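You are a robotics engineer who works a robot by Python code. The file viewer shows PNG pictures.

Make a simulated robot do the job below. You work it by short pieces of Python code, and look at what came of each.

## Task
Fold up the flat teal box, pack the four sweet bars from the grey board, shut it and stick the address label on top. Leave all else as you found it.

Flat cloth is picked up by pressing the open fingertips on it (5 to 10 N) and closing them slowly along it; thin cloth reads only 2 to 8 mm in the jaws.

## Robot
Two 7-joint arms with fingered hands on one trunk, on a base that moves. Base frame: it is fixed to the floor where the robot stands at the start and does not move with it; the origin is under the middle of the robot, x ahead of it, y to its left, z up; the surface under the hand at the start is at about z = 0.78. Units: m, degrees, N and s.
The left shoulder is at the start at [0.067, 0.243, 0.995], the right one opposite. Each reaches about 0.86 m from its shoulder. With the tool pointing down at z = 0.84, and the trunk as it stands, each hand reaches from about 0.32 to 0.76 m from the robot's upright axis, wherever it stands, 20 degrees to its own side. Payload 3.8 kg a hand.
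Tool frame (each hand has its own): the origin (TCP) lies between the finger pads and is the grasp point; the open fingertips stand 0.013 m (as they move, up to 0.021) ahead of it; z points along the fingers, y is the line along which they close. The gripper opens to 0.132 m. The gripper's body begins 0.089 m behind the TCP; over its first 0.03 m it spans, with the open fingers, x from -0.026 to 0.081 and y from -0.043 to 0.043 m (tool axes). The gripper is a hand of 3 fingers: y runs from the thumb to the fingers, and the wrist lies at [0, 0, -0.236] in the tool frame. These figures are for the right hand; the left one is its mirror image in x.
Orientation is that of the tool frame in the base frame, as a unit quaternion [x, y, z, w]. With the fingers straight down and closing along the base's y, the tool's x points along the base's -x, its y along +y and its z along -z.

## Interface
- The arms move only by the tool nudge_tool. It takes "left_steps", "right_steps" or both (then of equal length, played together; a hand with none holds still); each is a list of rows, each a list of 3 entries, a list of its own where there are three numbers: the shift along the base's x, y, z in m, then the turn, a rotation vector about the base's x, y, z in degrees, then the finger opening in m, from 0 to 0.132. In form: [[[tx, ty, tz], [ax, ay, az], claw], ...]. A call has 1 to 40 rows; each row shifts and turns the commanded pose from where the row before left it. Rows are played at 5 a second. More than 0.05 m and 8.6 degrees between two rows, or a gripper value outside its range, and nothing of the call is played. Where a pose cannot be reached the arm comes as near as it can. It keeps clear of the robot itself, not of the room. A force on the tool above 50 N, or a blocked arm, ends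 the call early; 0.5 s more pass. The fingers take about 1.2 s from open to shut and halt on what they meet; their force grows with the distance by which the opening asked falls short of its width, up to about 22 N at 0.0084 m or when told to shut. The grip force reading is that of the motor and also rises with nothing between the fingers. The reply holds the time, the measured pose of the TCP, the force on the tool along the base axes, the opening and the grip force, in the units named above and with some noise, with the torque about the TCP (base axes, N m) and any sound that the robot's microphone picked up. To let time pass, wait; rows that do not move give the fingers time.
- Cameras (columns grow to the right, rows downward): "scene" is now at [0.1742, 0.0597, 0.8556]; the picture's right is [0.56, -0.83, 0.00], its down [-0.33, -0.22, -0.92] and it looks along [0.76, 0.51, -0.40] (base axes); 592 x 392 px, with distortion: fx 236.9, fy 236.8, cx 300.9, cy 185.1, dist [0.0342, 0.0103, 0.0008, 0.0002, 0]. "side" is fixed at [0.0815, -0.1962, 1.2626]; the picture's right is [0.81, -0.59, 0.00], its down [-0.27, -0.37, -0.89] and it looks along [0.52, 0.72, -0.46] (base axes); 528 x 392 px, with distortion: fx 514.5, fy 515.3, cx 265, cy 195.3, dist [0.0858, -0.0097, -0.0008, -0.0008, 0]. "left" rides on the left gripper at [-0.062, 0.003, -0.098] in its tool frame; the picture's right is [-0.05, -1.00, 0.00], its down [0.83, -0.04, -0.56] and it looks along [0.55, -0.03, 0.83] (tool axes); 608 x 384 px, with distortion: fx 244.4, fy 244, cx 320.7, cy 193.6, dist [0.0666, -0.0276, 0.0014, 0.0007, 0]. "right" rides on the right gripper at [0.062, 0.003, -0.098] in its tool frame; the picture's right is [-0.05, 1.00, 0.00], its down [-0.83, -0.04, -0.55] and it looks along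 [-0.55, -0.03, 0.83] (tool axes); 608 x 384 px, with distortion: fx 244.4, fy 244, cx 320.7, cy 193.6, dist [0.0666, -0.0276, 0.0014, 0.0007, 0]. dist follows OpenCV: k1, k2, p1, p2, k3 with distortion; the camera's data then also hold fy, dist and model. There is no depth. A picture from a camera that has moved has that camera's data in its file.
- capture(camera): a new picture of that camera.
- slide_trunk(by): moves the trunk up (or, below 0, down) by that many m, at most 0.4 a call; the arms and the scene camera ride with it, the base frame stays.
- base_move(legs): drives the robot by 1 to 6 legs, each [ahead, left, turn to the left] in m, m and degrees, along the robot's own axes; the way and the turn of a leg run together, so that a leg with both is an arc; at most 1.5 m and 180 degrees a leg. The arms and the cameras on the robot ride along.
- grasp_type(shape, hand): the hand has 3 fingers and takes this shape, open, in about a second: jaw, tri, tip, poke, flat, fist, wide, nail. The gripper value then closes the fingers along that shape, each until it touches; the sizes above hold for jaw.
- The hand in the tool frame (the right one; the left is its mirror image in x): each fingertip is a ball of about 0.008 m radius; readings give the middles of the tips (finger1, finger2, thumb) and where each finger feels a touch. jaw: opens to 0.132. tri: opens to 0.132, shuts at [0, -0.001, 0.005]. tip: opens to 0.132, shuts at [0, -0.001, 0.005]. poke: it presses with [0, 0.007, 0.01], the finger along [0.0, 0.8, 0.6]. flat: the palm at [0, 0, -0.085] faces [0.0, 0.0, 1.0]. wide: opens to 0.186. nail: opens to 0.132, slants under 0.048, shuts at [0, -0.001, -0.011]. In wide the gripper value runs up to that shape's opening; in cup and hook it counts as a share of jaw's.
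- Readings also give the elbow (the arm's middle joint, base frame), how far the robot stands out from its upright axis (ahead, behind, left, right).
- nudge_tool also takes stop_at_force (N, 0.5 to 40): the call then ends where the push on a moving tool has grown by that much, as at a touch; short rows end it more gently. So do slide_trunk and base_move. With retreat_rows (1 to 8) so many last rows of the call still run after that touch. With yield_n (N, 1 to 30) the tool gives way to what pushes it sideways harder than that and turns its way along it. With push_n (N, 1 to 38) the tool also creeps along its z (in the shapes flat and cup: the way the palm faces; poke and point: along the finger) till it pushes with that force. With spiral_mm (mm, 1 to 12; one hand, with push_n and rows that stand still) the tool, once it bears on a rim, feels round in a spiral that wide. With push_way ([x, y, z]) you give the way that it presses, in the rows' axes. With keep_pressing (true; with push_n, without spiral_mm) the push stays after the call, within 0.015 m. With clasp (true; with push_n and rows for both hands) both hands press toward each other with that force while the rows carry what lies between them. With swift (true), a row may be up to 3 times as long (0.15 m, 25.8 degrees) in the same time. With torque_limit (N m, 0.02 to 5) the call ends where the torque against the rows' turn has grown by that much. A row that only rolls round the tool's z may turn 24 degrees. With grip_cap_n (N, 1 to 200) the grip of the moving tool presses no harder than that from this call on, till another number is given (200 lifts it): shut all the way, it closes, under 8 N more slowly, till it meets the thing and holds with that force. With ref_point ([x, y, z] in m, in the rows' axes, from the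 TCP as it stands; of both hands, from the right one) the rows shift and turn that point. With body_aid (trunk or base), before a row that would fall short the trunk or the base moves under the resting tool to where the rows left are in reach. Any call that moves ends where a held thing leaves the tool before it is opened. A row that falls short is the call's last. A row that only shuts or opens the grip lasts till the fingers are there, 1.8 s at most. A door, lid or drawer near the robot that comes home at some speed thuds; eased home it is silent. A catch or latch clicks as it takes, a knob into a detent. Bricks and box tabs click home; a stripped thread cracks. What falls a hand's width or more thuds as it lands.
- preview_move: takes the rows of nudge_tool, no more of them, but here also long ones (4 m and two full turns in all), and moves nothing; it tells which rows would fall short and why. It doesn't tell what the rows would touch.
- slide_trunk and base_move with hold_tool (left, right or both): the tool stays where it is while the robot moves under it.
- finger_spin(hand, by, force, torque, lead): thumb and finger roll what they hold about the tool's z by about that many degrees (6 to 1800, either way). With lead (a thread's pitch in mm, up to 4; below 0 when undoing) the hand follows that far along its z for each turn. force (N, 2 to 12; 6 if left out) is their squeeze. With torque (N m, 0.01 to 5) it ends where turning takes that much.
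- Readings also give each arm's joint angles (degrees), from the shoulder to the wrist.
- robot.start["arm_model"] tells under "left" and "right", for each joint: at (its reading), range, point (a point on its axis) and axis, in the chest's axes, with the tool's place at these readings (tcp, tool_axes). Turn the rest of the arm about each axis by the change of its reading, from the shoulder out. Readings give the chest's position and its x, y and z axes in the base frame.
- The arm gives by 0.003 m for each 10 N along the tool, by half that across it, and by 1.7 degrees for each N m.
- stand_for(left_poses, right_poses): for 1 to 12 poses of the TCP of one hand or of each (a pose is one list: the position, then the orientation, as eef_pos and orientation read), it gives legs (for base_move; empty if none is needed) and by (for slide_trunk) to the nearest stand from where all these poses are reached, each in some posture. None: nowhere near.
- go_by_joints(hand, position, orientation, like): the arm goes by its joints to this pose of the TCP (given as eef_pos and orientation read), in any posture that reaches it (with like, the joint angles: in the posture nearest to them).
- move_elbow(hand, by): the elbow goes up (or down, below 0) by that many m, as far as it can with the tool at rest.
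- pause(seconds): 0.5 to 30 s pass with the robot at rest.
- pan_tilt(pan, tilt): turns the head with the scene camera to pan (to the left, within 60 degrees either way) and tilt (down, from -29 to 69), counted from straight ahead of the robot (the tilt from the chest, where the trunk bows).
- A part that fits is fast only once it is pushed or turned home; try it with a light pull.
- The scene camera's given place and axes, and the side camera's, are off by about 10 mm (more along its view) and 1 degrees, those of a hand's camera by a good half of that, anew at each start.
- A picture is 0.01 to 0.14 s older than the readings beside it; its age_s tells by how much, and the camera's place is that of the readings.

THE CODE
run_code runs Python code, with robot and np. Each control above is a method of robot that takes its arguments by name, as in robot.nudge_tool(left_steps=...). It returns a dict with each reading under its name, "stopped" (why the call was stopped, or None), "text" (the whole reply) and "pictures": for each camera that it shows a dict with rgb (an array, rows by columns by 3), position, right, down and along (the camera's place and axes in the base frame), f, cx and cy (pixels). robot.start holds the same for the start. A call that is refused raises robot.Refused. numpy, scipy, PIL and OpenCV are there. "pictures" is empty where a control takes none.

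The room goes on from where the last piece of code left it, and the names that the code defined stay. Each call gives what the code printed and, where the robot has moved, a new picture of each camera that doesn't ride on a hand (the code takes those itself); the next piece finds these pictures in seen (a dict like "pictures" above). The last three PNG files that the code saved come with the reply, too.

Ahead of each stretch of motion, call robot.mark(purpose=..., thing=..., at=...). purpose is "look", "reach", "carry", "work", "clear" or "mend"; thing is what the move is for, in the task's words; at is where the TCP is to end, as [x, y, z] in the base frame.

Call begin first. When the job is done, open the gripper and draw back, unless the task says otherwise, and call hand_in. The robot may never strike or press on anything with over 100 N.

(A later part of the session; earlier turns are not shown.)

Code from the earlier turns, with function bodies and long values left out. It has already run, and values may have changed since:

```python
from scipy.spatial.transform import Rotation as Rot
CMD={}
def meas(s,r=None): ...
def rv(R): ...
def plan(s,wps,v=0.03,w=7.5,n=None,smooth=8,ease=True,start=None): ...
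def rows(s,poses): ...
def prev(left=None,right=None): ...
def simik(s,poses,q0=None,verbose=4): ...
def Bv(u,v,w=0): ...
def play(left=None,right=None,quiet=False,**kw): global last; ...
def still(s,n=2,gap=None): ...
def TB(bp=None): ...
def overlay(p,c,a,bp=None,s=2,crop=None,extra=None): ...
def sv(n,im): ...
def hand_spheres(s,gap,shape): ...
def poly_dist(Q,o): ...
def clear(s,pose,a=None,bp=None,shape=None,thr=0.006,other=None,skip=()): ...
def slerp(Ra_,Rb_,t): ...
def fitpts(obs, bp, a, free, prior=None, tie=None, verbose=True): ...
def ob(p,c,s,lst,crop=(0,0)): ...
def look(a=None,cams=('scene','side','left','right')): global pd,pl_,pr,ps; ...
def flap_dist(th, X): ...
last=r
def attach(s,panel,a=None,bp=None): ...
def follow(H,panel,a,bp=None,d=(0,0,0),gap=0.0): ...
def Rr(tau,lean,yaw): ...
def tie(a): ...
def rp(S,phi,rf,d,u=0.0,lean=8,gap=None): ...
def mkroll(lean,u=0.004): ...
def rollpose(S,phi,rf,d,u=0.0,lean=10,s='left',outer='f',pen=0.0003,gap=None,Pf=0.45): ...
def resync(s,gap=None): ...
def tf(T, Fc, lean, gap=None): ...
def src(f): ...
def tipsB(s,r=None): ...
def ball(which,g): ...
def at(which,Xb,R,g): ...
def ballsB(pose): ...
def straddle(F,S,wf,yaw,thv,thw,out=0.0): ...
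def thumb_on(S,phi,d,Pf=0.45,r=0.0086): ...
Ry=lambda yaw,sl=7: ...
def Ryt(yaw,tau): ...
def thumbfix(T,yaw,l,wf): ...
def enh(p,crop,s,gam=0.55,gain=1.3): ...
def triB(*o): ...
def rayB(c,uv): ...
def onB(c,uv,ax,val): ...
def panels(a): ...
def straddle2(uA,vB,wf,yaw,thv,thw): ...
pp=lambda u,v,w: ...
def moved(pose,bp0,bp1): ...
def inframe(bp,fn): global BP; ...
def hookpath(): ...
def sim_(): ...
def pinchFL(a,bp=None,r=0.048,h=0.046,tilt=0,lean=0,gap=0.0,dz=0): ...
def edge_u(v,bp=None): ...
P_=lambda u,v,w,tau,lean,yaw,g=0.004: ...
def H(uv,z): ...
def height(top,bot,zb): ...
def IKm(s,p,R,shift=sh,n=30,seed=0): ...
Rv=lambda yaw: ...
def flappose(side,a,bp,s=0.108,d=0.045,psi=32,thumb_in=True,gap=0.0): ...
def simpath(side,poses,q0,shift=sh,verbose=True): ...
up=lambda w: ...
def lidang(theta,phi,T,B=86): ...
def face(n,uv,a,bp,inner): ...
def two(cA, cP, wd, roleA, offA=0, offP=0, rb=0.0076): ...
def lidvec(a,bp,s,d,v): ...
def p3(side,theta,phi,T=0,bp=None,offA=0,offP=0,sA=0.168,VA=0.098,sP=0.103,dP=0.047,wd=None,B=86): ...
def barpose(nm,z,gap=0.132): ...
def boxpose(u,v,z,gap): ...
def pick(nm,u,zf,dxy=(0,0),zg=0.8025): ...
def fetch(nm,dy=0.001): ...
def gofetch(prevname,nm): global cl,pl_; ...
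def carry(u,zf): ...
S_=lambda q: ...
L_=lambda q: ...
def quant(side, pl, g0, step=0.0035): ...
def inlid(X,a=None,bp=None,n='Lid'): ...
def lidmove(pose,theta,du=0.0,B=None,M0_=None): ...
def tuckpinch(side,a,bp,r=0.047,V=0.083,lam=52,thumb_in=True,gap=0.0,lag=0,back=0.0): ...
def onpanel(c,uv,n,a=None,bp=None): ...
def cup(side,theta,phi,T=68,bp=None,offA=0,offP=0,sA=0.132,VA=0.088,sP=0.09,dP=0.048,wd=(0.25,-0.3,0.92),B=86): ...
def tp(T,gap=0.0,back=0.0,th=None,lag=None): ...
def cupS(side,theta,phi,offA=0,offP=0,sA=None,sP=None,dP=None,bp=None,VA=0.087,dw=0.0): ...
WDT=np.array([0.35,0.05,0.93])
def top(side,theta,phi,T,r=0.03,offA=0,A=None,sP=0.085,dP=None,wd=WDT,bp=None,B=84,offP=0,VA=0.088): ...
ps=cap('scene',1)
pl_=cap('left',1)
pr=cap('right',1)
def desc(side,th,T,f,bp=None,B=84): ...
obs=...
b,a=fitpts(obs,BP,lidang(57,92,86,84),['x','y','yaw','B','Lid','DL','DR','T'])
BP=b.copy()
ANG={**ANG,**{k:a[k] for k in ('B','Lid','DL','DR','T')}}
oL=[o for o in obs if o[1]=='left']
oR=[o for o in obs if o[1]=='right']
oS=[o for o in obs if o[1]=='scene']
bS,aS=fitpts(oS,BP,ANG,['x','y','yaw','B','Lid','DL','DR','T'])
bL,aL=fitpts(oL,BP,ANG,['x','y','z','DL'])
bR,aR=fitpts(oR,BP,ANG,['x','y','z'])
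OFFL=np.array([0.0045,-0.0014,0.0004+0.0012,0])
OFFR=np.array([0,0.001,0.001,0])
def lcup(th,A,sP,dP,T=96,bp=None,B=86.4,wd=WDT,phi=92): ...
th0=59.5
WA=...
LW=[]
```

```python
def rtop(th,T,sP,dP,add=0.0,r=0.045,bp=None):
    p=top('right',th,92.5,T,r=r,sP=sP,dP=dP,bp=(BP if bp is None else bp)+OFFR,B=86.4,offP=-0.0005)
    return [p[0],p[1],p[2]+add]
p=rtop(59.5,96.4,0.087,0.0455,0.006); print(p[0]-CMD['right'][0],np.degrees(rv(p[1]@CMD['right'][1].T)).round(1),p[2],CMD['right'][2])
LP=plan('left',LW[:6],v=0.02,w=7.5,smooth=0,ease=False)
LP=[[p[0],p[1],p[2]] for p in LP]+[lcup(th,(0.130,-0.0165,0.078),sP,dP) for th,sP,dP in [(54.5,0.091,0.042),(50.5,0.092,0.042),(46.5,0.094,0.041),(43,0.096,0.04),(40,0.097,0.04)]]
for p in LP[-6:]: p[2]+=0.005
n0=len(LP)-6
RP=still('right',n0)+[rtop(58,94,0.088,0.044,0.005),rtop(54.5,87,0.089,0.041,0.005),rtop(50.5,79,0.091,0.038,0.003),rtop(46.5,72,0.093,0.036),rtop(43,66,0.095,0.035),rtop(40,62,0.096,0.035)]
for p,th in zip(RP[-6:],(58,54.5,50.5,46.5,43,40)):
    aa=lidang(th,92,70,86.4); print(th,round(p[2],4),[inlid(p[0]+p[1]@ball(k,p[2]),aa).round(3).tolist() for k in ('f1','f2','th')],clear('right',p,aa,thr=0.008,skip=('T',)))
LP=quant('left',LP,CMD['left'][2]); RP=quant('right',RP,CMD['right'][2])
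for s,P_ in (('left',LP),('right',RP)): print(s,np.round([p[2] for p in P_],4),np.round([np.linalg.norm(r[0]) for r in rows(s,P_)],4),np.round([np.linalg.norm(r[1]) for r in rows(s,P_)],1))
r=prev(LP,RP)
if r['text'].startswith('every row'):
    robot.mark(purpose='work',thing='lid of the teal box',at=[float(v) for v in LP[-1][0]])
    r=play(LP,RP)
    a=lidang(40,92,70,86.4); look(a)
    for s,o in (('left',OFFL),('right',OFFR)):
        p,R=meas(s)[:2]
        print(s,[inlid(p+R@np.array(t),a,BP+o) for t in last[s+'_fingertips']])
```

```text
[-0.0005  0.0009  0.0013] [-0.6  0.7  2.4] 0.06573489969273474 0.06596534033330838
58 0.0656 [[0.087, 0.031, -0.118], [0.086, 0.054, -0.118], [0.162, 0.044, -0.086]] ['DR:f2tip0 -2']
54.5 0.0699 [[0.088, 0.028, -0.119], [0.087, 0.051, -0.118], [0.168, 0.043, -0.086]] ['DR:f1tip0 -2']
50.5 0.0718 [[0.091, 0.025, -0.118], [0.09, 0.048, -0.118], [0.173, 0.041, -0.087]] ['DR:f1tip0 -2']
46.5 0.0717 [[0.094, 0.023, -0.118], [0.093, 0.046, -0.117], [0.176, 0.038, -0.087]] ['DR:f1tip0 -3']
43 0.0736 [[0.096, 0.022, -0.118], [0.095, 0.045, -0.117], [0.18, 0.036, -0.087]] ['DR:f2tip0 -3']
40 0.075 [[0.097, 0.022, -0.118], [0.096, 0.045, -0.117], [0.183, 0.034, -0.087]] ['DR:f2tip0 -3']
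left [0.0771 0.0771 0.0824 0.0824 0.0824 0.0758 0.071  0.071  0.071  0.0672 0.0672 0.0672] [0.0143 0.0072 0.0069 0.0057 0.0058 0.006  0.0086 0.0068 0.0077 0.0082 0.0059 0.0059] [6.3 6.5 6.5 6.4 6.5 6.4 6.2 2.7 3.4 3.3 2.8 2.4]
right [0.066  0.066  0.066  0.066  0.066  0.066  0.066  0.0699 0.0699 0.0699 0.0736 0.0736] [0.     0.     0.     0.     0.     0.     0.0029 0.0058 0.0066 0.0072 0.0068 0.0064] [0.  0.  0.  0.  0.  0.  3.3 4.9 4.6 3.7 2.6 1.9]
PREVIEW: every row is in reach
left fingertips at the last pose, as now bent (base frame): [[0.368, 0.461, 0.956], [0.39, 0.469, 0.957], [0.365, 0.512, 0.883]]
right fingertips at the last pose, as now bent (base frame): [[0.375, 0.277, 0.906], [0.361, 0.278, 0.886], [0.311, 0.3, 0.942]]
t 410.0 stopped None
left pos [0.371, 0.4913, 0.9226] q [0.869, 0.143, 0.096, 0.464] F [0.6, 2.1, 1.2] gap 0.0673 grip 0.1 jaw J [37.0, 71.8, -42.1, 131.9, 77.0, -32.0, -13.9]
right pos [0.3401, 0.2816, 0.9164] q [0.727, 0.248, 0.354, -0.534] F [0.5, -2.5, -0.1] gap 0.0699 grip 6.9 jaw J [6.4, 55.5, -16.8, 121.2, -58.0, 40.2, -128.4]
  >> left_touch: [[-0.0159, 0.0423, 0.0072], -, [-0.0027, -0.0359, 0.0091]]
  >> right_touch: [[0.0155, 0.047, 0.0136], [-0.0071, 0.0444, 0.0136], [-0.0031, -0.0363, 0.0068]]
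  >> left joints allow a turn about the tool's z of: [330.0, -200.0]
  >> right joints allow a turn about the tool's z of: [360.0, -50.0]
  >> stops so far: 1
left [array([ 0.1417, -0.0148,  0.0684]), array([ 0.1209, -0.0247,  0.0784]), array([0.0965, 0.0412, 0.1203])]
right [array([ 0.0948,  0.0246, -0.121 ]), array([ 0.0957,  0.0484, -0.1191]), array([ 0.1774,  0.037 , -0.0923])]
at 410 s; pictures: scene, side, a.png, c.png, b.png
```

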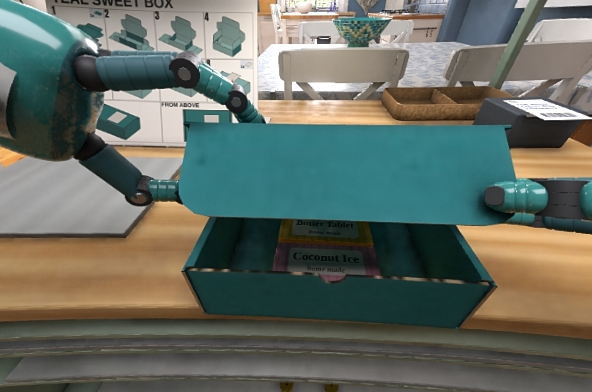

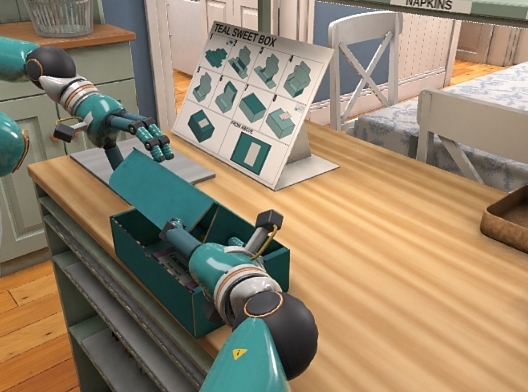

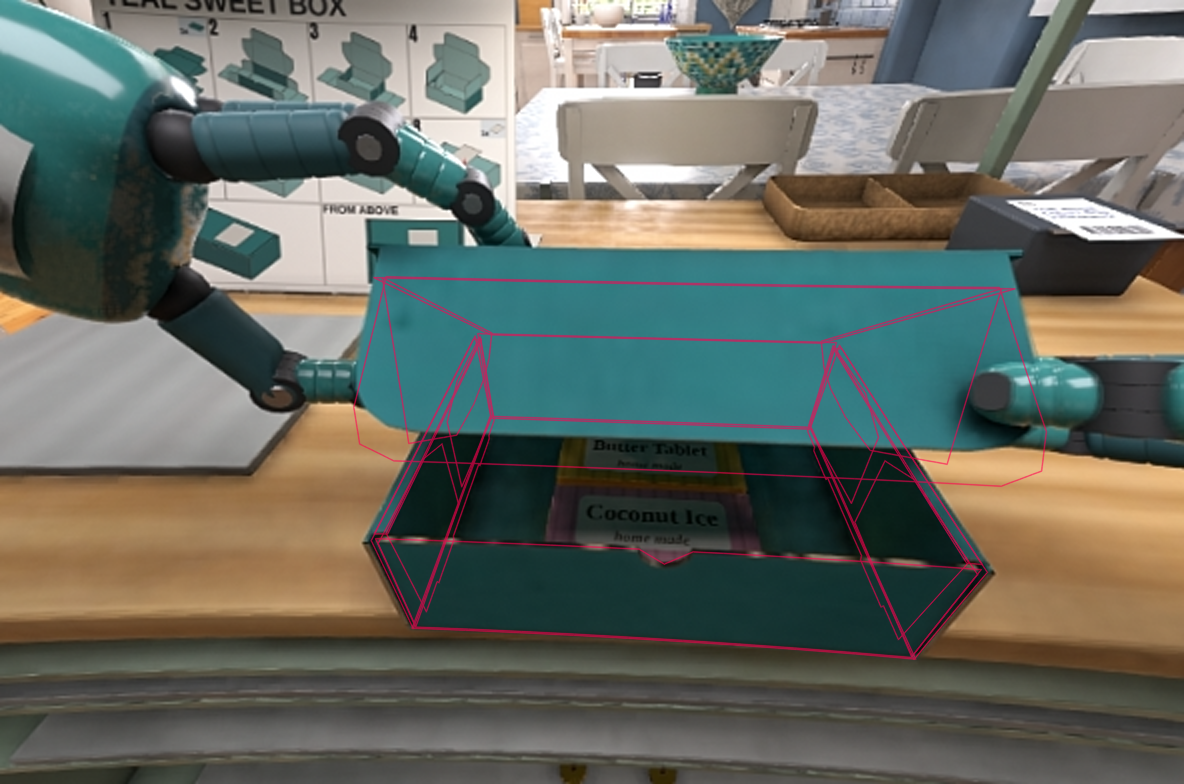

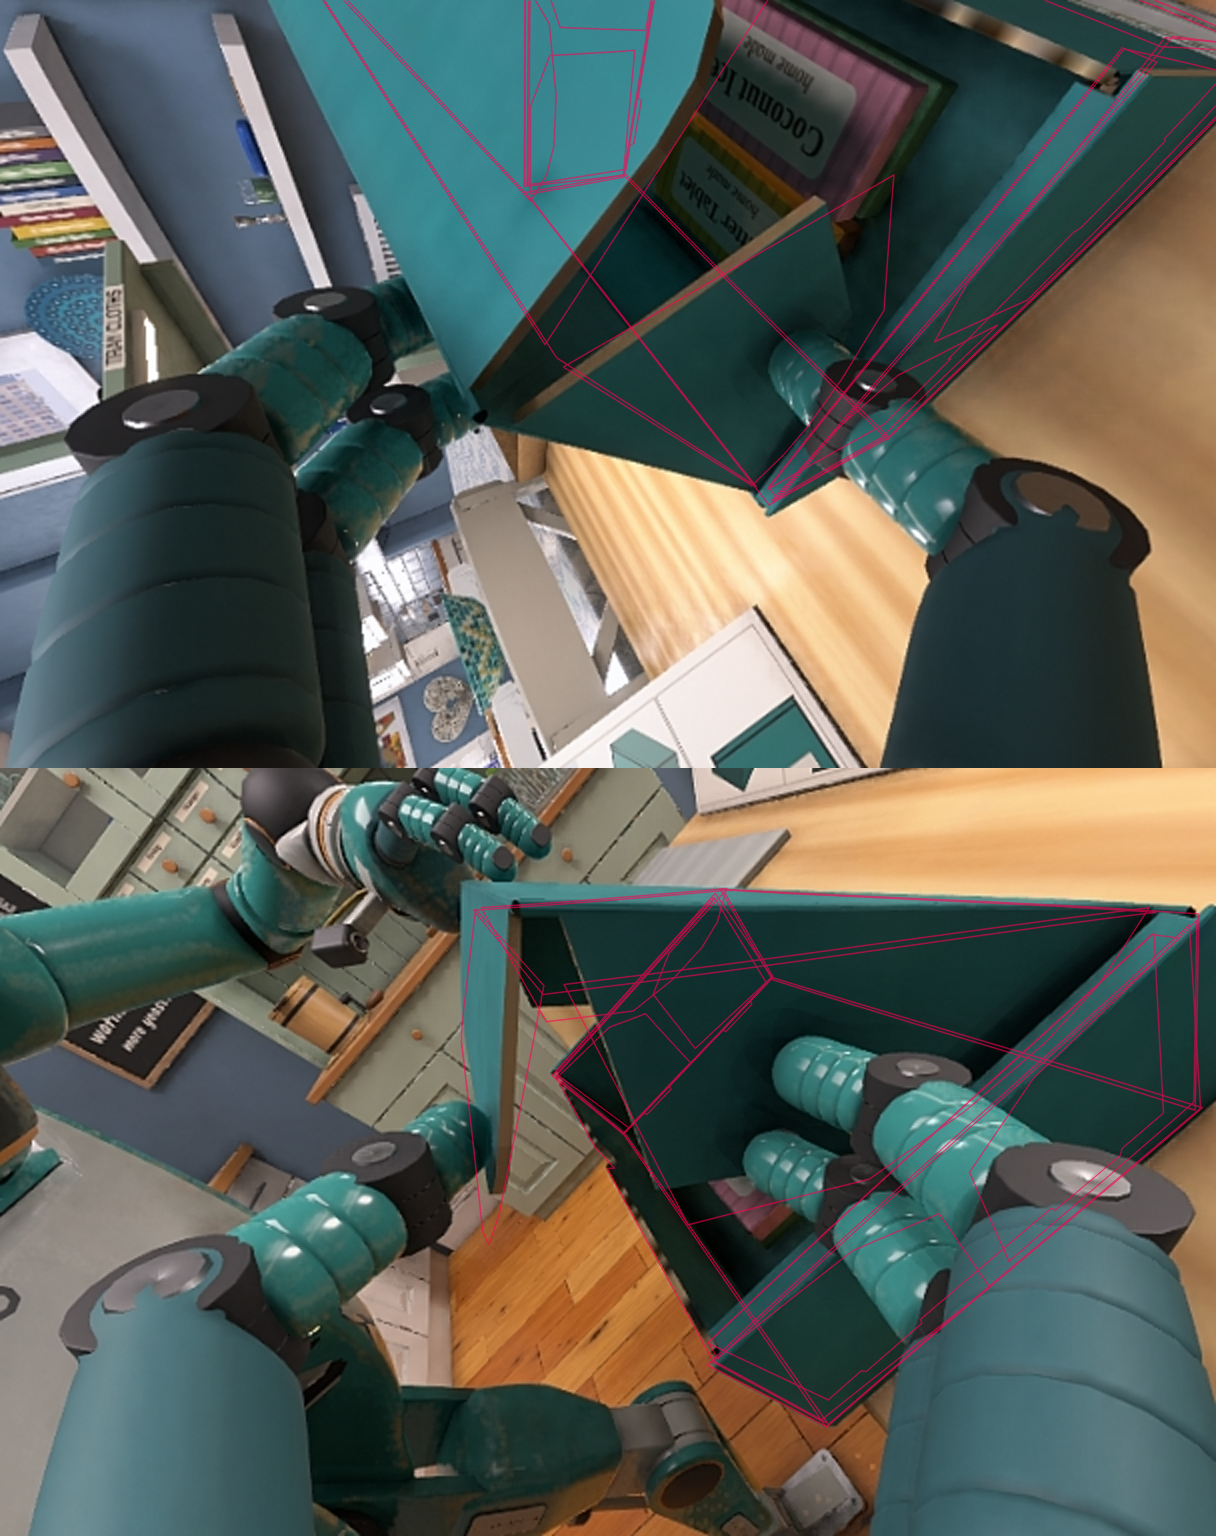

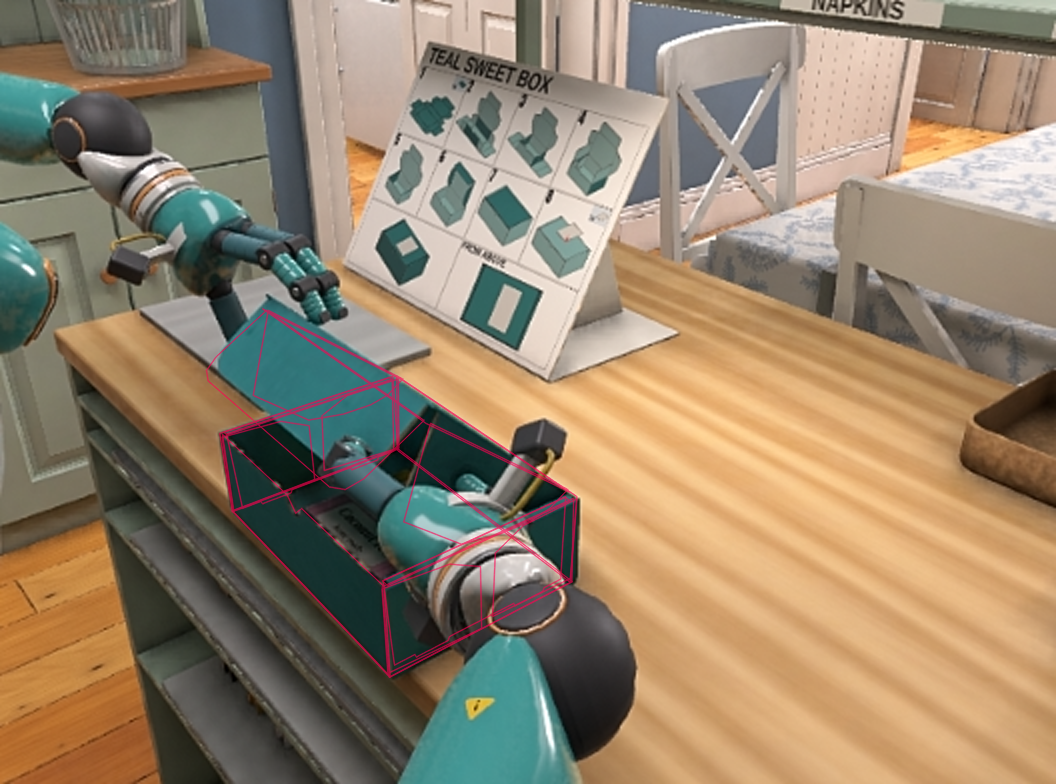

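```python
print(last['left_fingertips'],CMD['left'][2],last['right_fingertips'],CMD['right'][2])
obs=ob(ps,'scene',2,[('F',(-0.1527,0.121),(371,538)),('F',(-0.1527,-0.121),(980,568)),('F',(-0.079,0.121),(410,626)),('F',(-0.079,-0.121),(917,655)),
  ('Lid',(0.3071,-0.112),(1019,254)),('Lid',(0.3071,0.112),(371,248)),('T',(0.375,0.09),(398,430)),('T',(0.375,-0.09),(983,449))])
b,a=fitpts(obs,BP,lidang(44,92,72,86.4),['x','y','yaw','Lid','T']); print(180-a['B']-a['Lid'])
oL=ob(pl_,'left',2,[('DL',(0.2782,0.1762),(820,200)),('DL',(0.2209,0.177),(851,312)),('DL',(0.303,0.112),(517,414)),('Lid',(0.3071,0.112),(481,416))])
bL,aL=fitpts(oL,b,a,['x','y','z','DL']); print((bL-b).round(4))
oR=ob(pr,'right',2,[('DR',(0.2782,-0.1762),(663,1190-768)),('DR',(0.303,-0.112),(557,913-768)),('Lid',(0.3071,-0.112),(516,907-768)),('F',(-0.1527,0.121),(557,1075-768)),('F',(-0.1527,-0.121),(722,1365-768))])
bR,aR=fitpts(oR,b,a,['x','y','z','DR']); print((bR-b).round(4))
for s,bb in (('left',bL),('right',bR)):
    p,R=meas(s)[:2]
    print(s,[inlid(p+R@np.array(t),a,bb) for t in last[s+'_fingertips']]); print(R.round(2))
sv('a.png',overlay(ps,'scene',a,b,s=2)); sv('c.png',np.vstack([overlay(pl_,'left',aL,bL,s=2),overlay(pr,'right',aR,bR,s=2)]))
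```

```text
[[-0.0122, 0.0467, 0.0045], [0.0119, 0.0396, 0.0058], [-0.0003, -0.0413, 0.0028]] 0.0672281923286101 [[0.0116, 0.0447, 0.0051], [-0.0122, 0.043, 0.0055], [-0.0002, -0.0428, 0.0039]] 0.07355242347173363
bp [0.3819 0.3937 0.782  0.0408] yaw 2.33 {'F': 90.5, 'B': 86.4, 'Lid': 49.4, 'T': 78.3, 'FR': 88.0, 'FL': 89.0, 'BR': 88.0, 'BL': 89.0, 'DR': 92.0, 'DL': 92.0, 'SR': 90.0, 'SL': 90.0, 'PR': 88.0, 'PL': 88.0, 'IR': 92.0, 'IL': 92.0}
 resid [1.1 0.9 1.8 4.2 4.4 0.5 1.  0.3]
44.23228282002895
bp [0.3856 0.3912 0.7827 0.0408] yaw 2.33 {'F': 90.5, 'B': 86.4, 'Lid': 49.4, 'T': 78.3, 'FR': 88.0, 'FL': 89.0, 'BR': 88.0, 'BL': 89.0, 'DR': 92.0, 'DL': 94.3, 'SR': 90.0, 'SL': 90.0, 'PR': 88.0, 'PL': 88.0, 'IR': 92.0, 'IL': 92.0}
 resid [0.5 1.2 7.1 5.8]
[ 0.0037 -0.0024  0.0007  0.    ]
bp [0.3827 0.3898 0.7835 0.0408] yaw 2.33 {'F': 90.5, 'B': 86.4, 'Lid': 49.4, 'T': 78.3, 'FR': 88.0, 'FL': 89.0, 'BR': 88.0, 'BL': 89.0, 'DR': 96.6, 'DL': 92.0, 'SR': 90.0, 'SL': 90.0, 'PR': 88.0, 'PL': 88.0, 'IR': 92.0, 'IL': 92.0}
 resid [1.3 4.3 7.7 1.8 3.5]
[ 0.0007 -0.0038  0.0015  0.    ]
left [array([ 0.1419, -0.006 ,  0.0684]), array([ 0.1218, -0.0174,  0.0784]), array([0.0925, 0.0465, 0.1204])]
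[[ 0.94  0.16  0.3 ]
 [ 0.34 -0.53 -0.78]
 [ 0.03  0.83 -0.55]]
right [array([ 0.0926,  0.0322, -0.1172]), array([ 0.0918,  0.056 , -0.1152]), array([ 0.174 ,  0.0506, -0.0883])]
[[ 0.63  0.74  0.25]
 [-0.02 -0.31  0.95]
 [ 0.78 -0.6  -0.18]]
at 410 s; pictures: a.png, c.png
```

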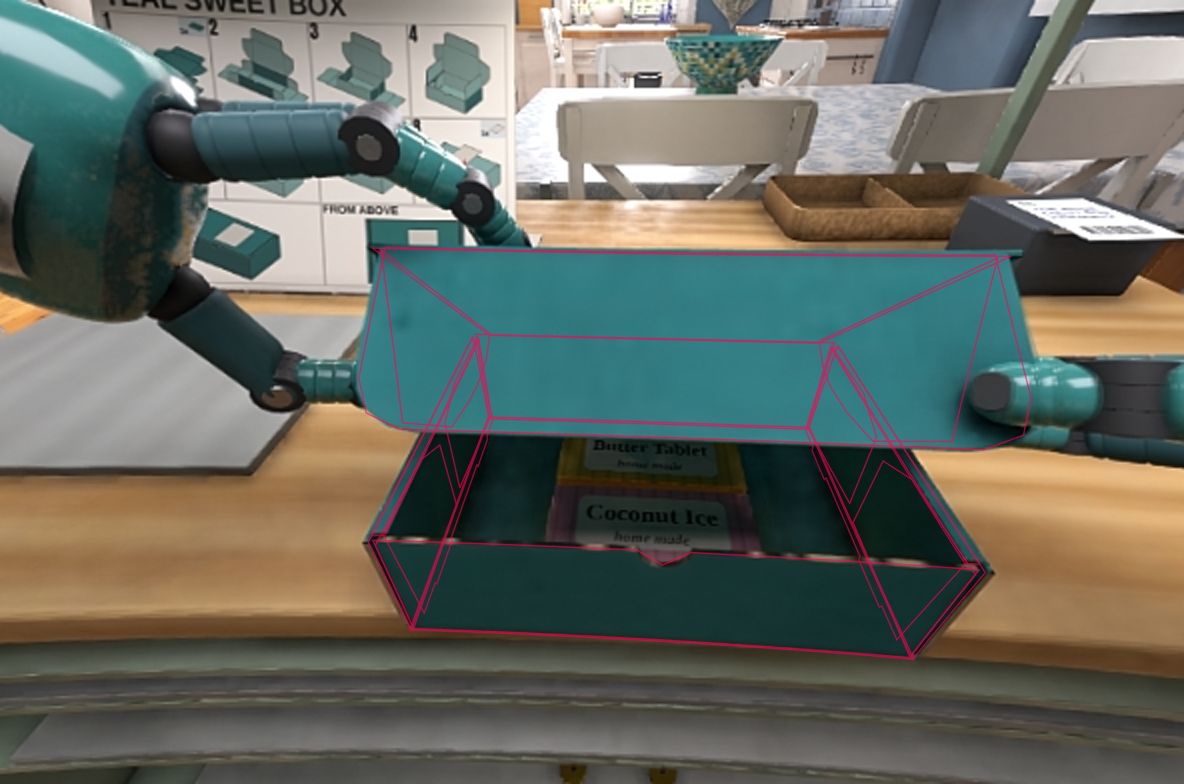

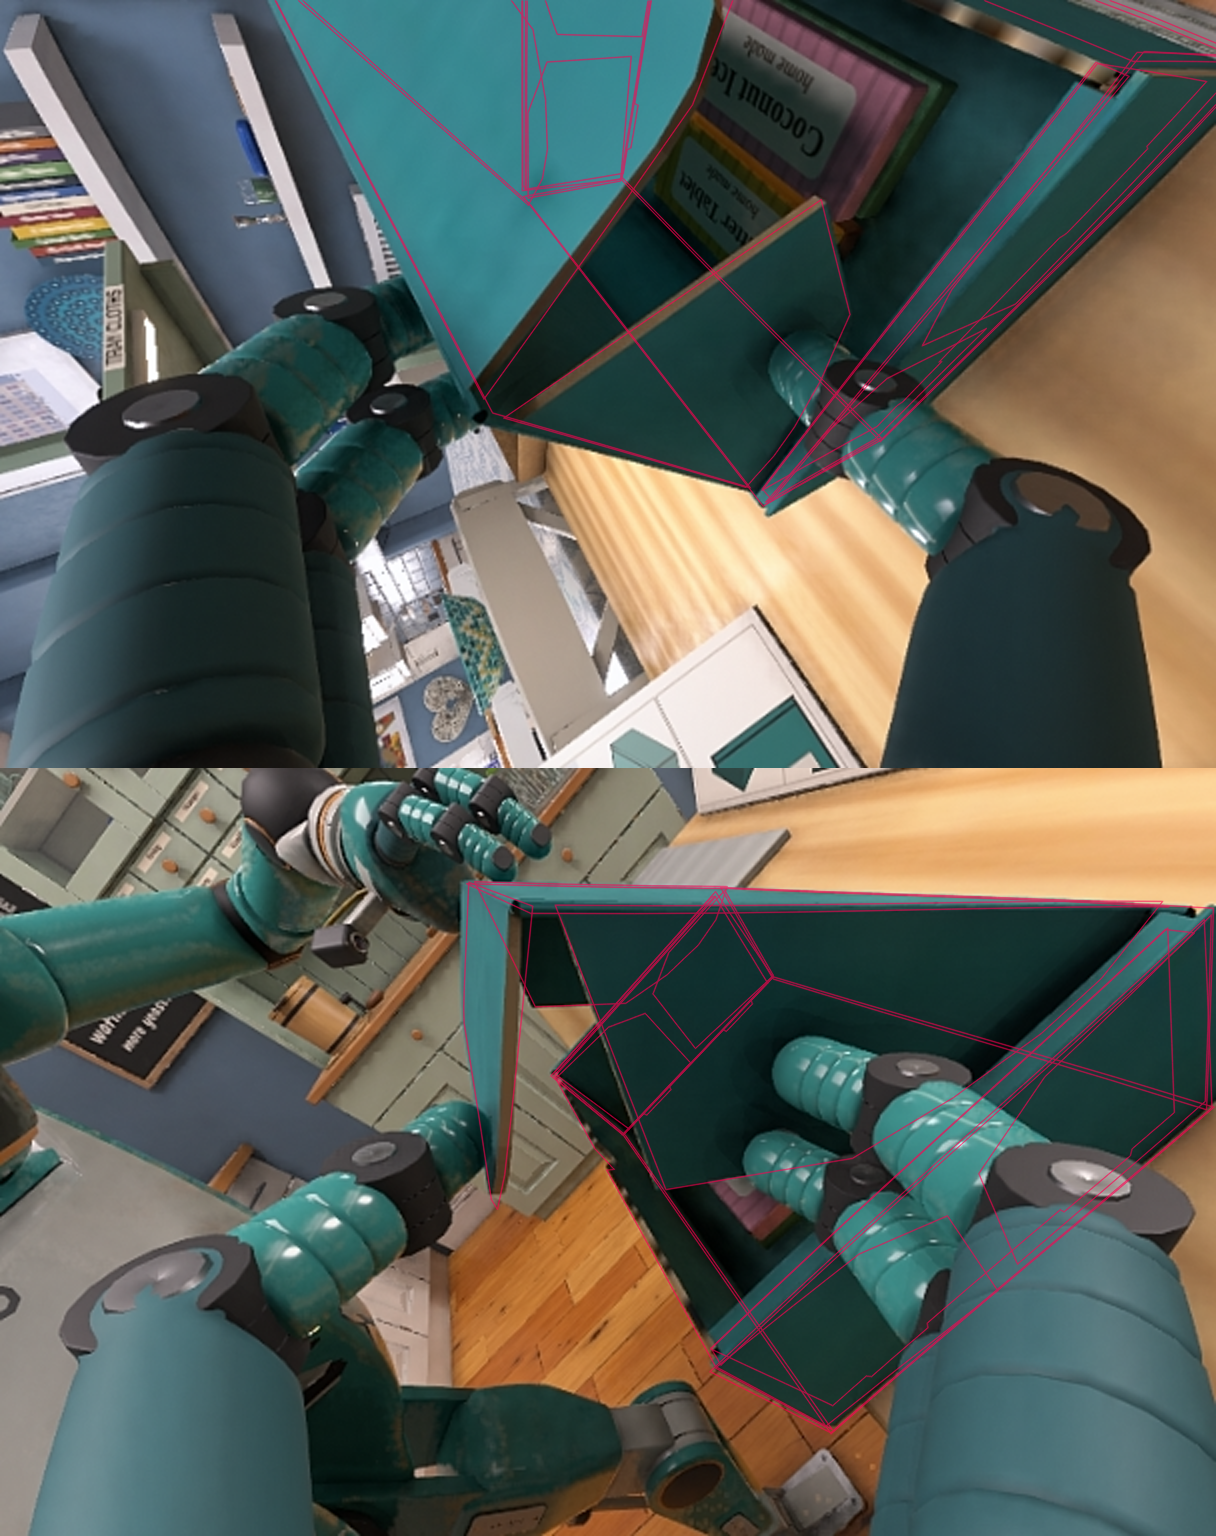

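```python
BP=b.copy(); ANG={**ANG,'B':86.4,'Lid':a['Lid'],'T':76,'DL':90,'DR':90}
OFFL=np.array([0.004,-0.002,0.0012,0])
def lidM(th,bp,B=86.4): return TB(bp)@panels(lidang(th,90,90,B))[0]['Lid']
def L2W(q,th,bp,B=86.4):
    M=lidM(th,bp,B); return M[:3,:3]@np.array([0.1535+q[0],q[2],q[1]])+M[:3,3]
def lpose(thumb,sf,Vf,th,wd,gap,bp,B=86.4,off=0.0):
    # thumb ball at a given lid-frame point; the chord aims at (sf,Vf) and is pitched till the lower finger lies on the lid's top
    M=lidM(th,bp,B); n=-M[:3,2]; o=M[:3,3]+n*0.002; Xt=L2W(thumb,th,bp,B); d=-0.014
    for it in range(30):
        y=L2W((sf,d,Vf),th,bp,B)-Xt; y/=np.linalg.norm(y); w=np.array(wd,float); z=-(w-(w@y)*y); z/=np.linalg.norm(z); R=np.column_stack([np.cross(y,z),y,z])
        p=Xt-R@ball('th',gap); h=min((p+R@ball(k,gap)-o)@n for k in ('f1','f2'))-0.0076-off
        d+=h*1.0
    return [p,R,gap]
def tuckball(T,r,V,off=0.0):
    c,s_=np.cos(np.radians(T)),np.sin(np.radians(T)); return (0.1535+r*c+(0.0096+off)*s_,r*s_-(0.0096+off)*c,V)
G=CMD['left'][2]; bpl=BP+OFFL
KS=[((0.105,0.045,0.133),0.135,0.082,(-0.28,0.78,0.56)),((0.135,0.042,0.138),0.133,0.078,(-0.2,0.76,0.62)),((0.165,0.040,0.135),0.128,0.083,(-0.12,0.75,0.65)),((0.187,0.036,0.118),0.126,0.086,(-0.06,0.74,0.67)),
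    ((0.188,0.036,0.085),0.123,0.068,(-0.02,0.72,0.69)),((0.185,0.038,0.04),0.118,0.033,(0,0.7,0.71)),(tuckball(74,0.043,0.0,0.002),0.113,0.0,(0,0.68,0.73))]
LW=[lpose(t,sf,Vf,43.5,wd,G,bpl) for t,sf,Vf,wd in KS]
aa=lidang(43.5,90,75,86.4)
for p in LW: print(p[0].round(4),[inlid(p[0]+p[1]@ball(k,p[2]),aa,bpl).round(3).tolist() for k in ('f1','f2','th')],clear('left',p,aa,bpl,thr=0.008))
print(np.round([np.linalg.norm(r[1]) for r in rows('left',LW)],1))
def strad(th,T,bp,r=0.043,V=0.0,tilt=43,B=86.4,off=0.0):
    return lpose(tuckball(T,r,V,off),0.10,V,th,(0,np.sin(np.radians(tilt)),np.cos(np.radians(tilt))),G,bp+OFFL,B)
def shifted(du): 
    q=BP.copy(); q[:2]+=Bv(du,0,0)[:2]; return q
L2=[]
for th,T,du in [(42,85,0.003),(40,93,0.02),(38,95,0.045),(35,98,0.064),(31,106,0.068),(26,107,0.068),(21,105,0.068)]:
    p=strad(th,T,shifted(du)); L2.append(p); aa=lidang(th,90,T,86.4)
    print(th,p[0].round(4),[inlid(p[0]+p[1]@ball(k,p[2]),aa,shifted(du)+OFFL).round(3).tolist() for k in ('f1','f2','th')],clear('left',p,aa,shifted(du)+OFFL,thr=0.008))
simik('left',LW+L2,verbose=1);
```

```text
[0.3672 0.5027 0.9304] [[0.125, -0.024, 0.088], [0.142, -0.01, 0.08], [0.105, 0.045, 0.133]] ['Lid:f1tip0 -1', 'T:f1tip 4']
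[0.3579 0.5    0.9417] [[0.123, -0.019, 0.081], [0.142, -0.01, 0.071], [0.135, 0.042, 0.138]] ['Lid:f1tip0 -1', 'T:f1tip0 5']
[0.35   0.5    0.9486] [[0.116, -0.01, 0.087], [0.136, -0.01, 0.073], [0.165, 0.04, 0.135]] ['Lid:f2tip0 -1']
[0.3444 0.4952 0.9591] [[0.12, -0.01, 0.094], [0.135, -0.018, 0.079], [0.187, 0.036, 0.118]] ['Lid:f2tip0 -1']
[0.3463 0.4697 0.9586] [[0.117, -0.01, 0.076], [0.13, -0.02, 0.06], [0.188, 0.036, 0.085]] ['Lid:f2tip0 -1']
[0.3491 0.4298 0.9561] [[0.115, -0.01, 0.041], [0.127, -0.021, 0.025], [0.185, 0.038, 0.04]] ['Lid:f2tip0 -1']
[0.3566 0.3933 0.9503] [[0.107, -0.01, 0.008], [0.117, -0.022, -0.009], [0.176, 0.038, 0.0]] ['Lid:f2tip0 -1', 'T:thtip0 2']
[ 8.4 24.  29.5 23.5 10.4  7.2  4.8]
Traceback (most recent call last):
  File "code244", line 3, in lidM
    def lidM(th,bp,B=86.4): return TB(bp)@panels(lidang(th,90,90,B))[0]['Lid']
                                          ~~~~~~^^^^^^^^^^^^^^^^^^^^
  File "code131", line 4, in panels
    T,O=_p2(a)
        ~~~^^^
  File "code60", line 6, in panels
    T,O=_old_panels(a); a={**ANG0,**a}; h=-0.0005
        ~~~~~~~~~~~^^^
  File "code24", line 12, in panels
    T['bot']=HT((0,1,0),(W2,0,-0.002),a['pitch'])@HT((1,0,0),(0,0,0),a['roll']); O['bot']=[(-W2,-L2),(W2,-L2),(W2,L2),(-W2,L2)]
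                                                                                                ^^^
TypeError: bad operand type for unary -: 'list'
at 410 s; pictures: none, as the robot has not moved
```

```python
L2=0.1222
def shifted(du): 
    q=BP.copy(); q[:2]+=Bv(du,0,0)[:2]; return q
LS=[]
for th,T,du in [(42,85,0.003),(40,93,0.02),(38,95,0.045),(35,98,0.064),(31,106,0.068),(26,107,0.068),(21,105,0.068)]:
    p=strad(th,T,shifted(du)); LS.append(p); aa=lidang(th,90,T,86.4)
    print(th,p[0].round(4),[inlid(p[0]+p[1]@ball(k,p[2]),aa,shifted(du)+OFFL).round(3).tolist() for k in ('f1','f2','th')],clear('left',p,aa,shifted(du)+OFFL,thr=0.008))
simik('left',LW+LS,verbose=1)
def frame(z,y):
    z=np.array(z,float); z/=np.linalg.norm(z); y=np.array(y,float); y-=z*(y@z); y/=np.linalg.norm(y); return np.column_stack([np.cross(y,z),y,z])
bpt=shifted(0.068)
def brace(bp,z=(-0.12,0.72,-0.68),y=(0.12,-0.68,-0.73),gap=0.03,V=0.002,w=0.052,B=86.4,off=0.0):
    aa=lidang(30,90,100,B); X,n=face('B',(0.079+w,V),aa,bp,False); R=frame(z,y)
    return [X+n*(0.0076+off)-R@ball('f2',gap),R,gap]
for gap in (0.0,0.02,0.04):
  for z,y in (((-0.12,0.72,-0.68),(0.0,-0.68,-0.73)),((-0.2,0.75,-0.63),(0.25,-0.6,-0.73)),((-0.15,0.75,-0.63),(0.45,-0.5,-0.7))):
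    p=brace(bpt,z,y,gap); print(gap,p[0].round(3),clear('right',p,lidang(35,90,100,86.4),bpt,thr=0.012,other=LS[3]))
    nm,C,r_=hand_spheres('right',gap,'jaw'); X=p[0]+C@p[1].T; T_,O_=panels(lidang(35,90,100,86.4)); Ti=np.linalg.inv(TB(bpt)@T_['B']); d=poly_dist(X@Ti[:3,:3].T+Ti[:3,3],O_['B'])-r_
    print('    ',[(nm[i],round(d[i]*1000,1)) for i in np.argsort(d)[:7]])
    simik('right',[p],q0=[50,60,-40,70,-60,40,-100],verbose=1)
```

```text
42 [0.3616 0.3935 0.9404] [[0.1, -0.01, 0.008], [0.111, -0.021, -0.009], [0.167, 0.042, 0.0]] ['Lid:f2tip0 -1', 'T:thtip0 -1']
40 [0.3792 0.3943 0.9324] [[0.095, -0.01, 0.008], [0.107, -0.021, -0.009], [0.161, 0.043, -0.0]] ['Lid:f2tip0 -1', 'T:thtip0 -1']
38 [0.4027 0.3952 0.9275] [[0.094, -0.01, 0.008], [0.105, -0.021, -0.009], [0.159, 0.044, -0.0]] ['Lid:f2tip0 -1', 'T:thtip0 -1']
35 [0.4198 0.3959 0.9202] [[0.092, -0.01, 0.008], [0.103, -0.021, -0.009], [0.157, 0.044, 0.0]] ['Lid:f2tip0 -1', 'T:thtip0 -1']
31 [0.4248 0.3962 0.909 ] [[0.086, -0.01, 0.008], [0.097, -0.021, -0.009], [0.151, 0.044, 0.0]] ['Lid:f2tip0 -1', 'T:thtip0 -0']
26 [0.4214 0.3961 0.8986] [[0.085, -0.01, 0.008], [0.097, -0.021, -0.009], [0.15, 0.044, 0.0]] ['Lid:f2tip0 -1', 'T:thtip0 -0']
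21 [0.4167 0.396  0.8889] [[0.087, -0.01, 0.008], [0.099, -0.021, -0.008], [0.152, 0.044, 0.0]] ['F:thtip 7', 'Lid:f2tip0 -1', 'T:thtip0 -0']
l 0 [0.367 0.503 0.93 ] [ 41.  74. -41. 133.  81. -39.  -7.] 0.0 0.0 elb [0.15 0.93 1.09] wr [0.31 0.68 1.08]
l 1 [0.358 0.5   0.942] [ 59.  67. -46. 127.  93. -66.   8.] 0.0 0.0 elb [0.22 0.89 1.11] wr [0.35 0.63 1.14]
l 2 [0.35  0.5   0.949] [ 65.  61. -49. 112. 111. -78.  18.] 0.0 0.0 elb [0.25 0.87 1.11] wr [0.42 0.62 1.14]
l 3 [0.344 0.495 0.959] [ 60.  65. -47. 114. 118. -70.  33.] 0.0 0.0 elb [0.22 0.89 1.1 ] wr [0.41 0.65 1.12]
l 4 [0.346 0.47  0.959] [ 60.  65. -48. 119. 112. -61.  47.] 0.0 0.0 elb [0.22 0.89 1.1 ] wr [0.39 0.64 1.12]
l 5 [0.349 0.43  0.956] [ 64.  62. -53. 123.  99. -55.  65.] 0.0 0.0 elb [0.24 0.87 1.1 ] wr [0.37 0.6  1.12]
l 6 [0.357 0.393 0.95 ] [ 69.  56. -58. 123.  89. -53.  78.] 0.0 0.0 elb [0.27 0.84 1.1 ] wr [0.36 0.55 1.12]
l 7 [0.362 0.394 0.94 ] [ 68.  56. -59. 124.  83. -52.  79.] 0.0 0.0 elb [0.27 0.84 1.1 ] wr [0.35 0.55 1.11]
l 8 [0.379 0.394 0.932] [ 67.  56. -59. 122.  80. -50.  77.] 0.0 0.0 elb [0.27 0.84 1.09] wr [0.36 0.56 1.1 ]
l 9 [0.403 0.395 0.928] [ 68.  55. -60. 119.  80. -49.  72.] 0.0 0.0 elb [0.27 0.84 1.09] wr [0.38 0.56 1.1 ]
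l 10 [0.42  0.396 0.92 ] [ 67.  54. -60. 116.  78. -47.  70.] 0.0 0.0 elb [0.27 0.83 1.09] wr [0.38 0.56 1.09]
l 11 [0.425 0.396 0.909] [ 65.  54. -61. 117.  72. -45.  70.] 0.0 0.0 elb [0.26 0.84 1.08] wr [0.38 0.56 1.07]
l 12 [0.421 0.396 0.899] [ 62.  54. -61. 119.  63. -42.  72.] 0.0 0.0 elb [0.25 0.84 1.07] wr [0.36 0.56 1.06]
l 13 [0.417 0.396 0.889] [ 58.  54. -62. 122.  53. -40.  73.] 0.0 0.0 elb [0.24 0.85 1.05] wr [0.34 0.56 1.04]
0.0 [0.553 0.405 0.841] ['B:f2mid0 -3', 'Lid:f2prox -1']
     [('f2mid0', np.float64(-3.1)), ('f2mid', np.float64(-3.0)), ('f2mid', np.float64(-3.0)), ('f2mid', np.float64(-3.0)), ('f2prox0', np.float64(-3.0)), ('f2prox', np.float64(-2.3)), ('f2tip', np.float64(-1.8))]
r 0 [0.553 0.405 0.841] [ 75.  30. -62.  51. -61.  65. -74.] 0.0 0.0 elb [0.32 0.1  1.06] wr [0.58 0.23 1.  ]
0.0 [0.551 0.407 0.843] ['B:f2tip0 -1', 'Lid:thtip 5']
     [('f2tip0', np.float64(-1.1)), ('f2tip', np.float64(-0.4)), ('f2tip', np.float64(0.3)), ('f2mid0', np.float64(0.6)), ('f2tip', np.float64(0.9)), ('f2mid', np.float64(2.6)), ('f2mid', np.float64(4.5))]
r 0 [0.551 0.407 0.843] [ 76.  25. -59.  39. -59.  74. -97.] 0.0 0.0 elb [0.33 0.12 1.06] wr [0.6  0.23 0.99]
0.0 [0.548 0.408 0.845] ['B:f2tip0 -1', 'Lid:thtip -1']
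     [('f2tip0', np.float64(-1.0)), ('thtip', np.float64(-0.9)), ('thtip', np.float64(-0.4)), ('f2tip', np.float64(-0.2)), ('thtip', np.float64(0.3)), ('thtip0', np.float64(0.4)), ('f2tip', np.float64(0.6))]
r 0 [0.548 0.408 0.845] [  73.   29.  -57.   49.  -62.   69. -105.] 0.0 0.0 elb [0.32 0.1  1.05] wr [0.58 0.23 0.99]
0.02 [0.553 0.412 0.848] ['B:f2mid0 -3', 'Lid:f2prox -2']
     [('f2mid0', np.float64(-3.1)), ('f2mid', np.float64(-3.0)), ('f2mid', np.float64(-3.0)), ('f2mid', np.float64(-3.0)), ('f2prox0', np.float64(-3.0)), ('f2prox', np.float64(-2.4)), ('f2tip', np.float64(-1.8))]
r 0 [0.553 0.412 0.848] [ 76.  30. -62.  52. -62.  65. -73.] 0.0 0.0 elb [0.33 0.1  1.07] wr [0.58 0.24 1.01]
0.02 [0.548 0.413 0.85 ] ['B:f2tip0 -1', 'Lid:thtip0 2']
     [('f2tip0', np.float64(-1.1)), ('f2tip', np.float64(-0.5)), ('f2tip', np.float64(0.2)), ('f2mid0', np.float64(0.4)), ('f2tip', np.float64(0.8)), ('thtip0', np.float64(1.8)), ('f2mid', np.float64(2.3))]
r 0 [0.548 0.413 0.85 ] [ 76.  26. -59.  42. -59.  73. -94.] 0.0 0.0 elb [0.33 0.12 1.06] wr [0.6  0.24 1.  ]
0.02 [0.543 0.413 0.852] ['B:thtip0 -3', 'Lid:thtip0 -4']
     [('thtip0', np.float64(-3.2)), ('f2tip0', np.float64(-1.0)), ('f2tip', np.float64(-0.3)), ('f2tip', np.float64(0.4)), ('f2mid0', np.float64(0.9)), ('thtip', np.float64(1.0)), ('f2tip', np.float64(1.1))]
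r 0 [0.543 0.413 0.852] [  73.   30.  -57.   52.  -62.   68. -103.] 0.0 0.0 elb [0.32 0.09 1.05] wr [0.58 0.23 1.  ]
0.04 [0.553 0.419 0.855] ['B:f2mid0 -3', 'Lid:f2prox -2']
     [('f2mid0', np.float64(-3.1)), ('f2mid', np.float64(-3.0)), ('f2mid', np.float64(-3.0)), ('f2mid', np.float64(-3.0)), ('f2prox0', np.float64(-2.9)), ('f2prox', np.float64(-1.9)), ('f2tip', np.float64(-1.8))]
r 0 [0.553 0.419 0.855] [ 76.  30. -62.  52. -62.  65. -72.] 0.0 0.0 elb [0.33 0.1  1.07] wr [0.58 0.25 1.02]
0.04 [0.546 0.419 0.858] ['B:f2tip0 -1', 'Lid:f2mid0 6']
     [('f2tip0', np.float64(-1.1)), ('f2tip', np.float64(-0.5)), ('f2tip', np.float64(0.0)), ('f2mid0', np.float64(0.2)), ('f2tip', np.float64(0.6)), ('f2mid', np.float64(2.0)), ('f2mid', np.float64(3.7))]
r 0 [0.546 0.419 0.858] [ 76.  27. -59.  45. -59.  72. -92.] 0.0 0.0 elb [0.33 0.12 1.06] wr [0.59 0.24 1.01]
0.04 [0.538 0.418 0.859] ['B:f2tip0 -1', 'Lid:thtip0 3']
     [('f2tip0', np.float64(-1.0)), ('f2tip', np.float64(-0.4)), ('f2tip', np.float64(0.2)), ('f2mid0', np.float64(0.4)), ('f2tip', np.float64(0.8)), ('f2mid', np.float64(2.8)), ('f2mid', np.float64(5.2))]
r 0 [0.538 0.418 0.859] [  73.   31.  -58.   55.  -63.   67. -100.] 0.0 0.0 elb [0.32 0.09 1.06] wr [0.57 0.24 1.01]
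at 410 s; pictures: none, as the robot has not moved
```

```python
from scipy.interpolate import PchipInterpolator
p0=CMD['left']; t0=inlid(p0[0]+p0[1]@ball('th',G),lidang(43.5,90,75,86.4),bpl); f0=inlid(p0[0]+p0[1]@ball('fm',G),lidang(43.5,90,75,86.4),bpl); print(t0,f0)
keys=[np.r_[t0,f0[0],f0[2],-p0[1][:,2],43.0,0]]+[np.r_[t,sf,Vf,wd,43.5,0] for t,sf,Vf,wd in KS]
w43=(0,np.sin(np.radians(43)),np.cos(np.radians(43)))
for th,T,du in [(42.5,85,0.003),(41,93,0.02),(39,95,0.045),(36,98,0.064),(33,104,0.068)]:
    keys.append(np.r_[tuckball(T,0.043,0.0),0.10,0.0,w43,th,du])
keys=np.array(keys); F_=PchipInterpolator(np.arange(len(keys)),keys)
def kp(t):
    k=F_(t); return lpose(k[:3],k[3],k[4],k[8],k[5:8],G,shifted(k[9])+OFFL)
ts=np.linspace(0,len(keys)-1,241); PS=[kp(t) for t in ts]
dp=np.array([np.linalg.norm(PS[i+1][0]-PS[i][0]) for i in range(240)]); dr=np.array([np.degrees(np.linalg.norm(rv(PS[i+1][1]@PS[i][1].T))) for i in range(240)])
vv=np.where(ts[1:]<7,0.022,0.014)
cc=np.r_[0,np.cumsum(np.hypot(dp/vv,dr/8.0))]; n=int(np.ceil(cc[-1]))+1
sp=np.ones(n); sp[0]=0.6; sp[-1]=0.45; tt=np.interp(np.cumsum(sp)/sp.sum()*cc[-1],cc,ts)
LP=[kp(t) for t in tt]; print(n,tt.round(1))
print(np.round([np.linalg.norm(r[0]) for r in rows('left',LP)],3),np.round([np.linalg.norm(r[1]) for r in rows('left',LP)],1))
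BR=brace(bpt,(-0.15,0.75,-0.63),(0.38,-0.54,-0.72),0.04,V=0.012)
R0=CMD['right'][1]; g0=CMD['right'][2]
RW=[[CMD['right'][0]+np.array([-0.004,-0.045,0.008]),R0,g0],[np.array([0.39,0.222,0.925]),slerp(R0,BR[1],0.25),g0],[np.array([0.48,0.245,0.91]),slerp(R0,BR[1],0.6),0.055],[np.array([0.54,0.33,0.882]),slerp(R0,BR[1],0.88),0.04],BR]
RP=plan('right',RW,v=0.026,w=7,smooth=8); print(len(RP))
RP+= [RP[-1]]*(len(LP)-len(RP))
for i,t in enumerate(tt):
    k=F_(t); Tn=75 if t<7 else np.interp(t,[7,8,9,10,11,12],[75,85,93,95,98,104]); aa=lidang(k[8],90,Tn,86.4)
    print(i,clear('left',LP[i],aa,shifted(k[9])+OFFL,thr=0.007),clear('right',RP[i],aa,shifted(k[9]),thr=0.008,other=LP[i]))
simik('right',RP,verbose=4); prev(LP,RP);
```

```text
[0.0927 0.0456 0.1204] [ 0.1321 -0.0128  0.075 ]
25 [ 0.6  1.2  1.5  1.8  2.   2.3  2.5  2.8  3.1  3.4  3.6  4.   4.6  5.1  5.6  6.   6.5  7.2  8.2  8.8  9.4  9.9 10.5 11.5 12. ]
[0.009 0.007 0.005 0.004 0.004 0.003 0.002 0.002 0.003 0.004 0.005 0.004 0.012 0.016 0.019 0.02  0.02  0.017 0.011 0.013 0.013 0.013 0.013 0.012 0.005] [5.  7.2 7.5 7.5 7.5 7.6 7.6 7.6 7.4 7.5 7.5 7.4 6.1 4.8 3.6 2.8 2.6 2.1 4.4 1.8 1.3 1.2 1.8 3.1 1.7]
17
0 ['Lid:f1tip0 -1', 'T:f1tip 4', 'DL:thtip0 7'] ['T:thtip0 6']
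1 ['Lid:f1tip0 -1', 'T:f1tip 3'] []
2 ['Lid:f1tip0 -1', 'T:f1tip 4'] []
3 ['Lid:f1tip0 -1', 'T:f1tip0 4'] []
4 ['Lid:f1tip0 -1', 'T:f1tip0 5'] []
5 ['Lid:f1tip0 -1', 'T:f1tip0 6'] []
6 ['Lid:f1tip0 -1'] []
7 ['Lid:f1tip0 -1'] []
8 ['Lid:f2tip0 -1'] []
9 ['Lid:f2tip0 -1'] []
10 ['Lid:f2tip0 -1'] []
11 ['Lid:f2tip0 -1'] []
12 ['Lid:f2tip0 -1'] []
13 ['Lid:f2tip0 -1'] []
14 ['Lid:f2tip0 -1'] []
15 ['Lid:f2tip0 -1'] []
16 ['Lid:f2tip0 -1', 'T:thtip0 7'] []
17 ['Lid:f2tip0 -1', 'T:thtip0 1'] []
18 ['Lid:f2tip0 -1', 'T:thtip0 -1'] []
19 ['Lid:f2tip0 -1', 'T:thtip0 -1'] []
20 ['Lid:f2tip0 -1', 'T:thtip0 -1'] []
21 ['Lid:f2tip0 -1', 'T:thtip0 -1'] []
22 ['Lid:f2tip0 -1', 'T:thtip0 -0'] []
23 ['Lid:f2tip0 -1', 'T:thtip0 -0'] ['B:f2tip0 0', 'Lid:f2mid0 6']
24 ['Lid:f2tip0 -1', 'T:thtip0 -0'] ['B:f2tip0 -1', 'Lid:f2mid0 6']
r 0 [0.339 0.272 0.921] [   5.   56.  -14.  121.  -57.   42. -129.] 0.0 0.0 elb [ 0.02 -0.1   0.98] wr [0.28 0.05 0.96]
r 4 [0.402 0.225 0.923] [  20.   63.  -18.  107.  -54.   54. -117.] 0.0 0.0 elb [ 0.09 -0.12  1.02] wr [0.36 0.01 1.  ]
r 8 [0.492 0.261 0.905] [  48.   54.  -35.   85.  -61.   66. -104.] 0.0 0.0 elb [ 0.21 -0.06  1.03] wr [0.49 0.06 1.03]
r 12 [0.54  0.344 0.879] [ 65.  39. -46.  63. -67.  72. -98.] 0.0 0.0 elb [0.29 0.03 1.04] wr [0.56 0.16 1.02]
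r 16 [0.541 0.428 0.859] [ 71.  27. -51.  53. -70.  70. -94.] 0.0 0.0 elb [0.32 0.1  1.04] wr [0.58 0.25 1.01]
r 20 [0.541 0.428 0.859] [ 71.  27. -51.  53. -69.  70. -94.] 0.0 0.0 elb [0.32 0.1  1.04] wr [0.58 0.25 1.01]
r 24 [0.541 0.428 0.859] [ 71.  27. -51.  53. -69.  70. -94.] 0.0 0.0 elb [0.32 0.1  1.05] wr [0.58 0.25 1.01]
PREVIEW: every row is in reach
left fingertips at the last pose, as now bent (base frame): [[0.471, 0.385, 0.927], [0.466, 0.403, 0.91], [0.386, 0.391, 0.901]]
right fingertips at the last pose, as now bent (base frame): [[0.567, 0.413, 0.826], [0.542, 0.407, 0.825], [0.524, 0.452, 0.884]]
at 410 s; pictures: scene, side
```

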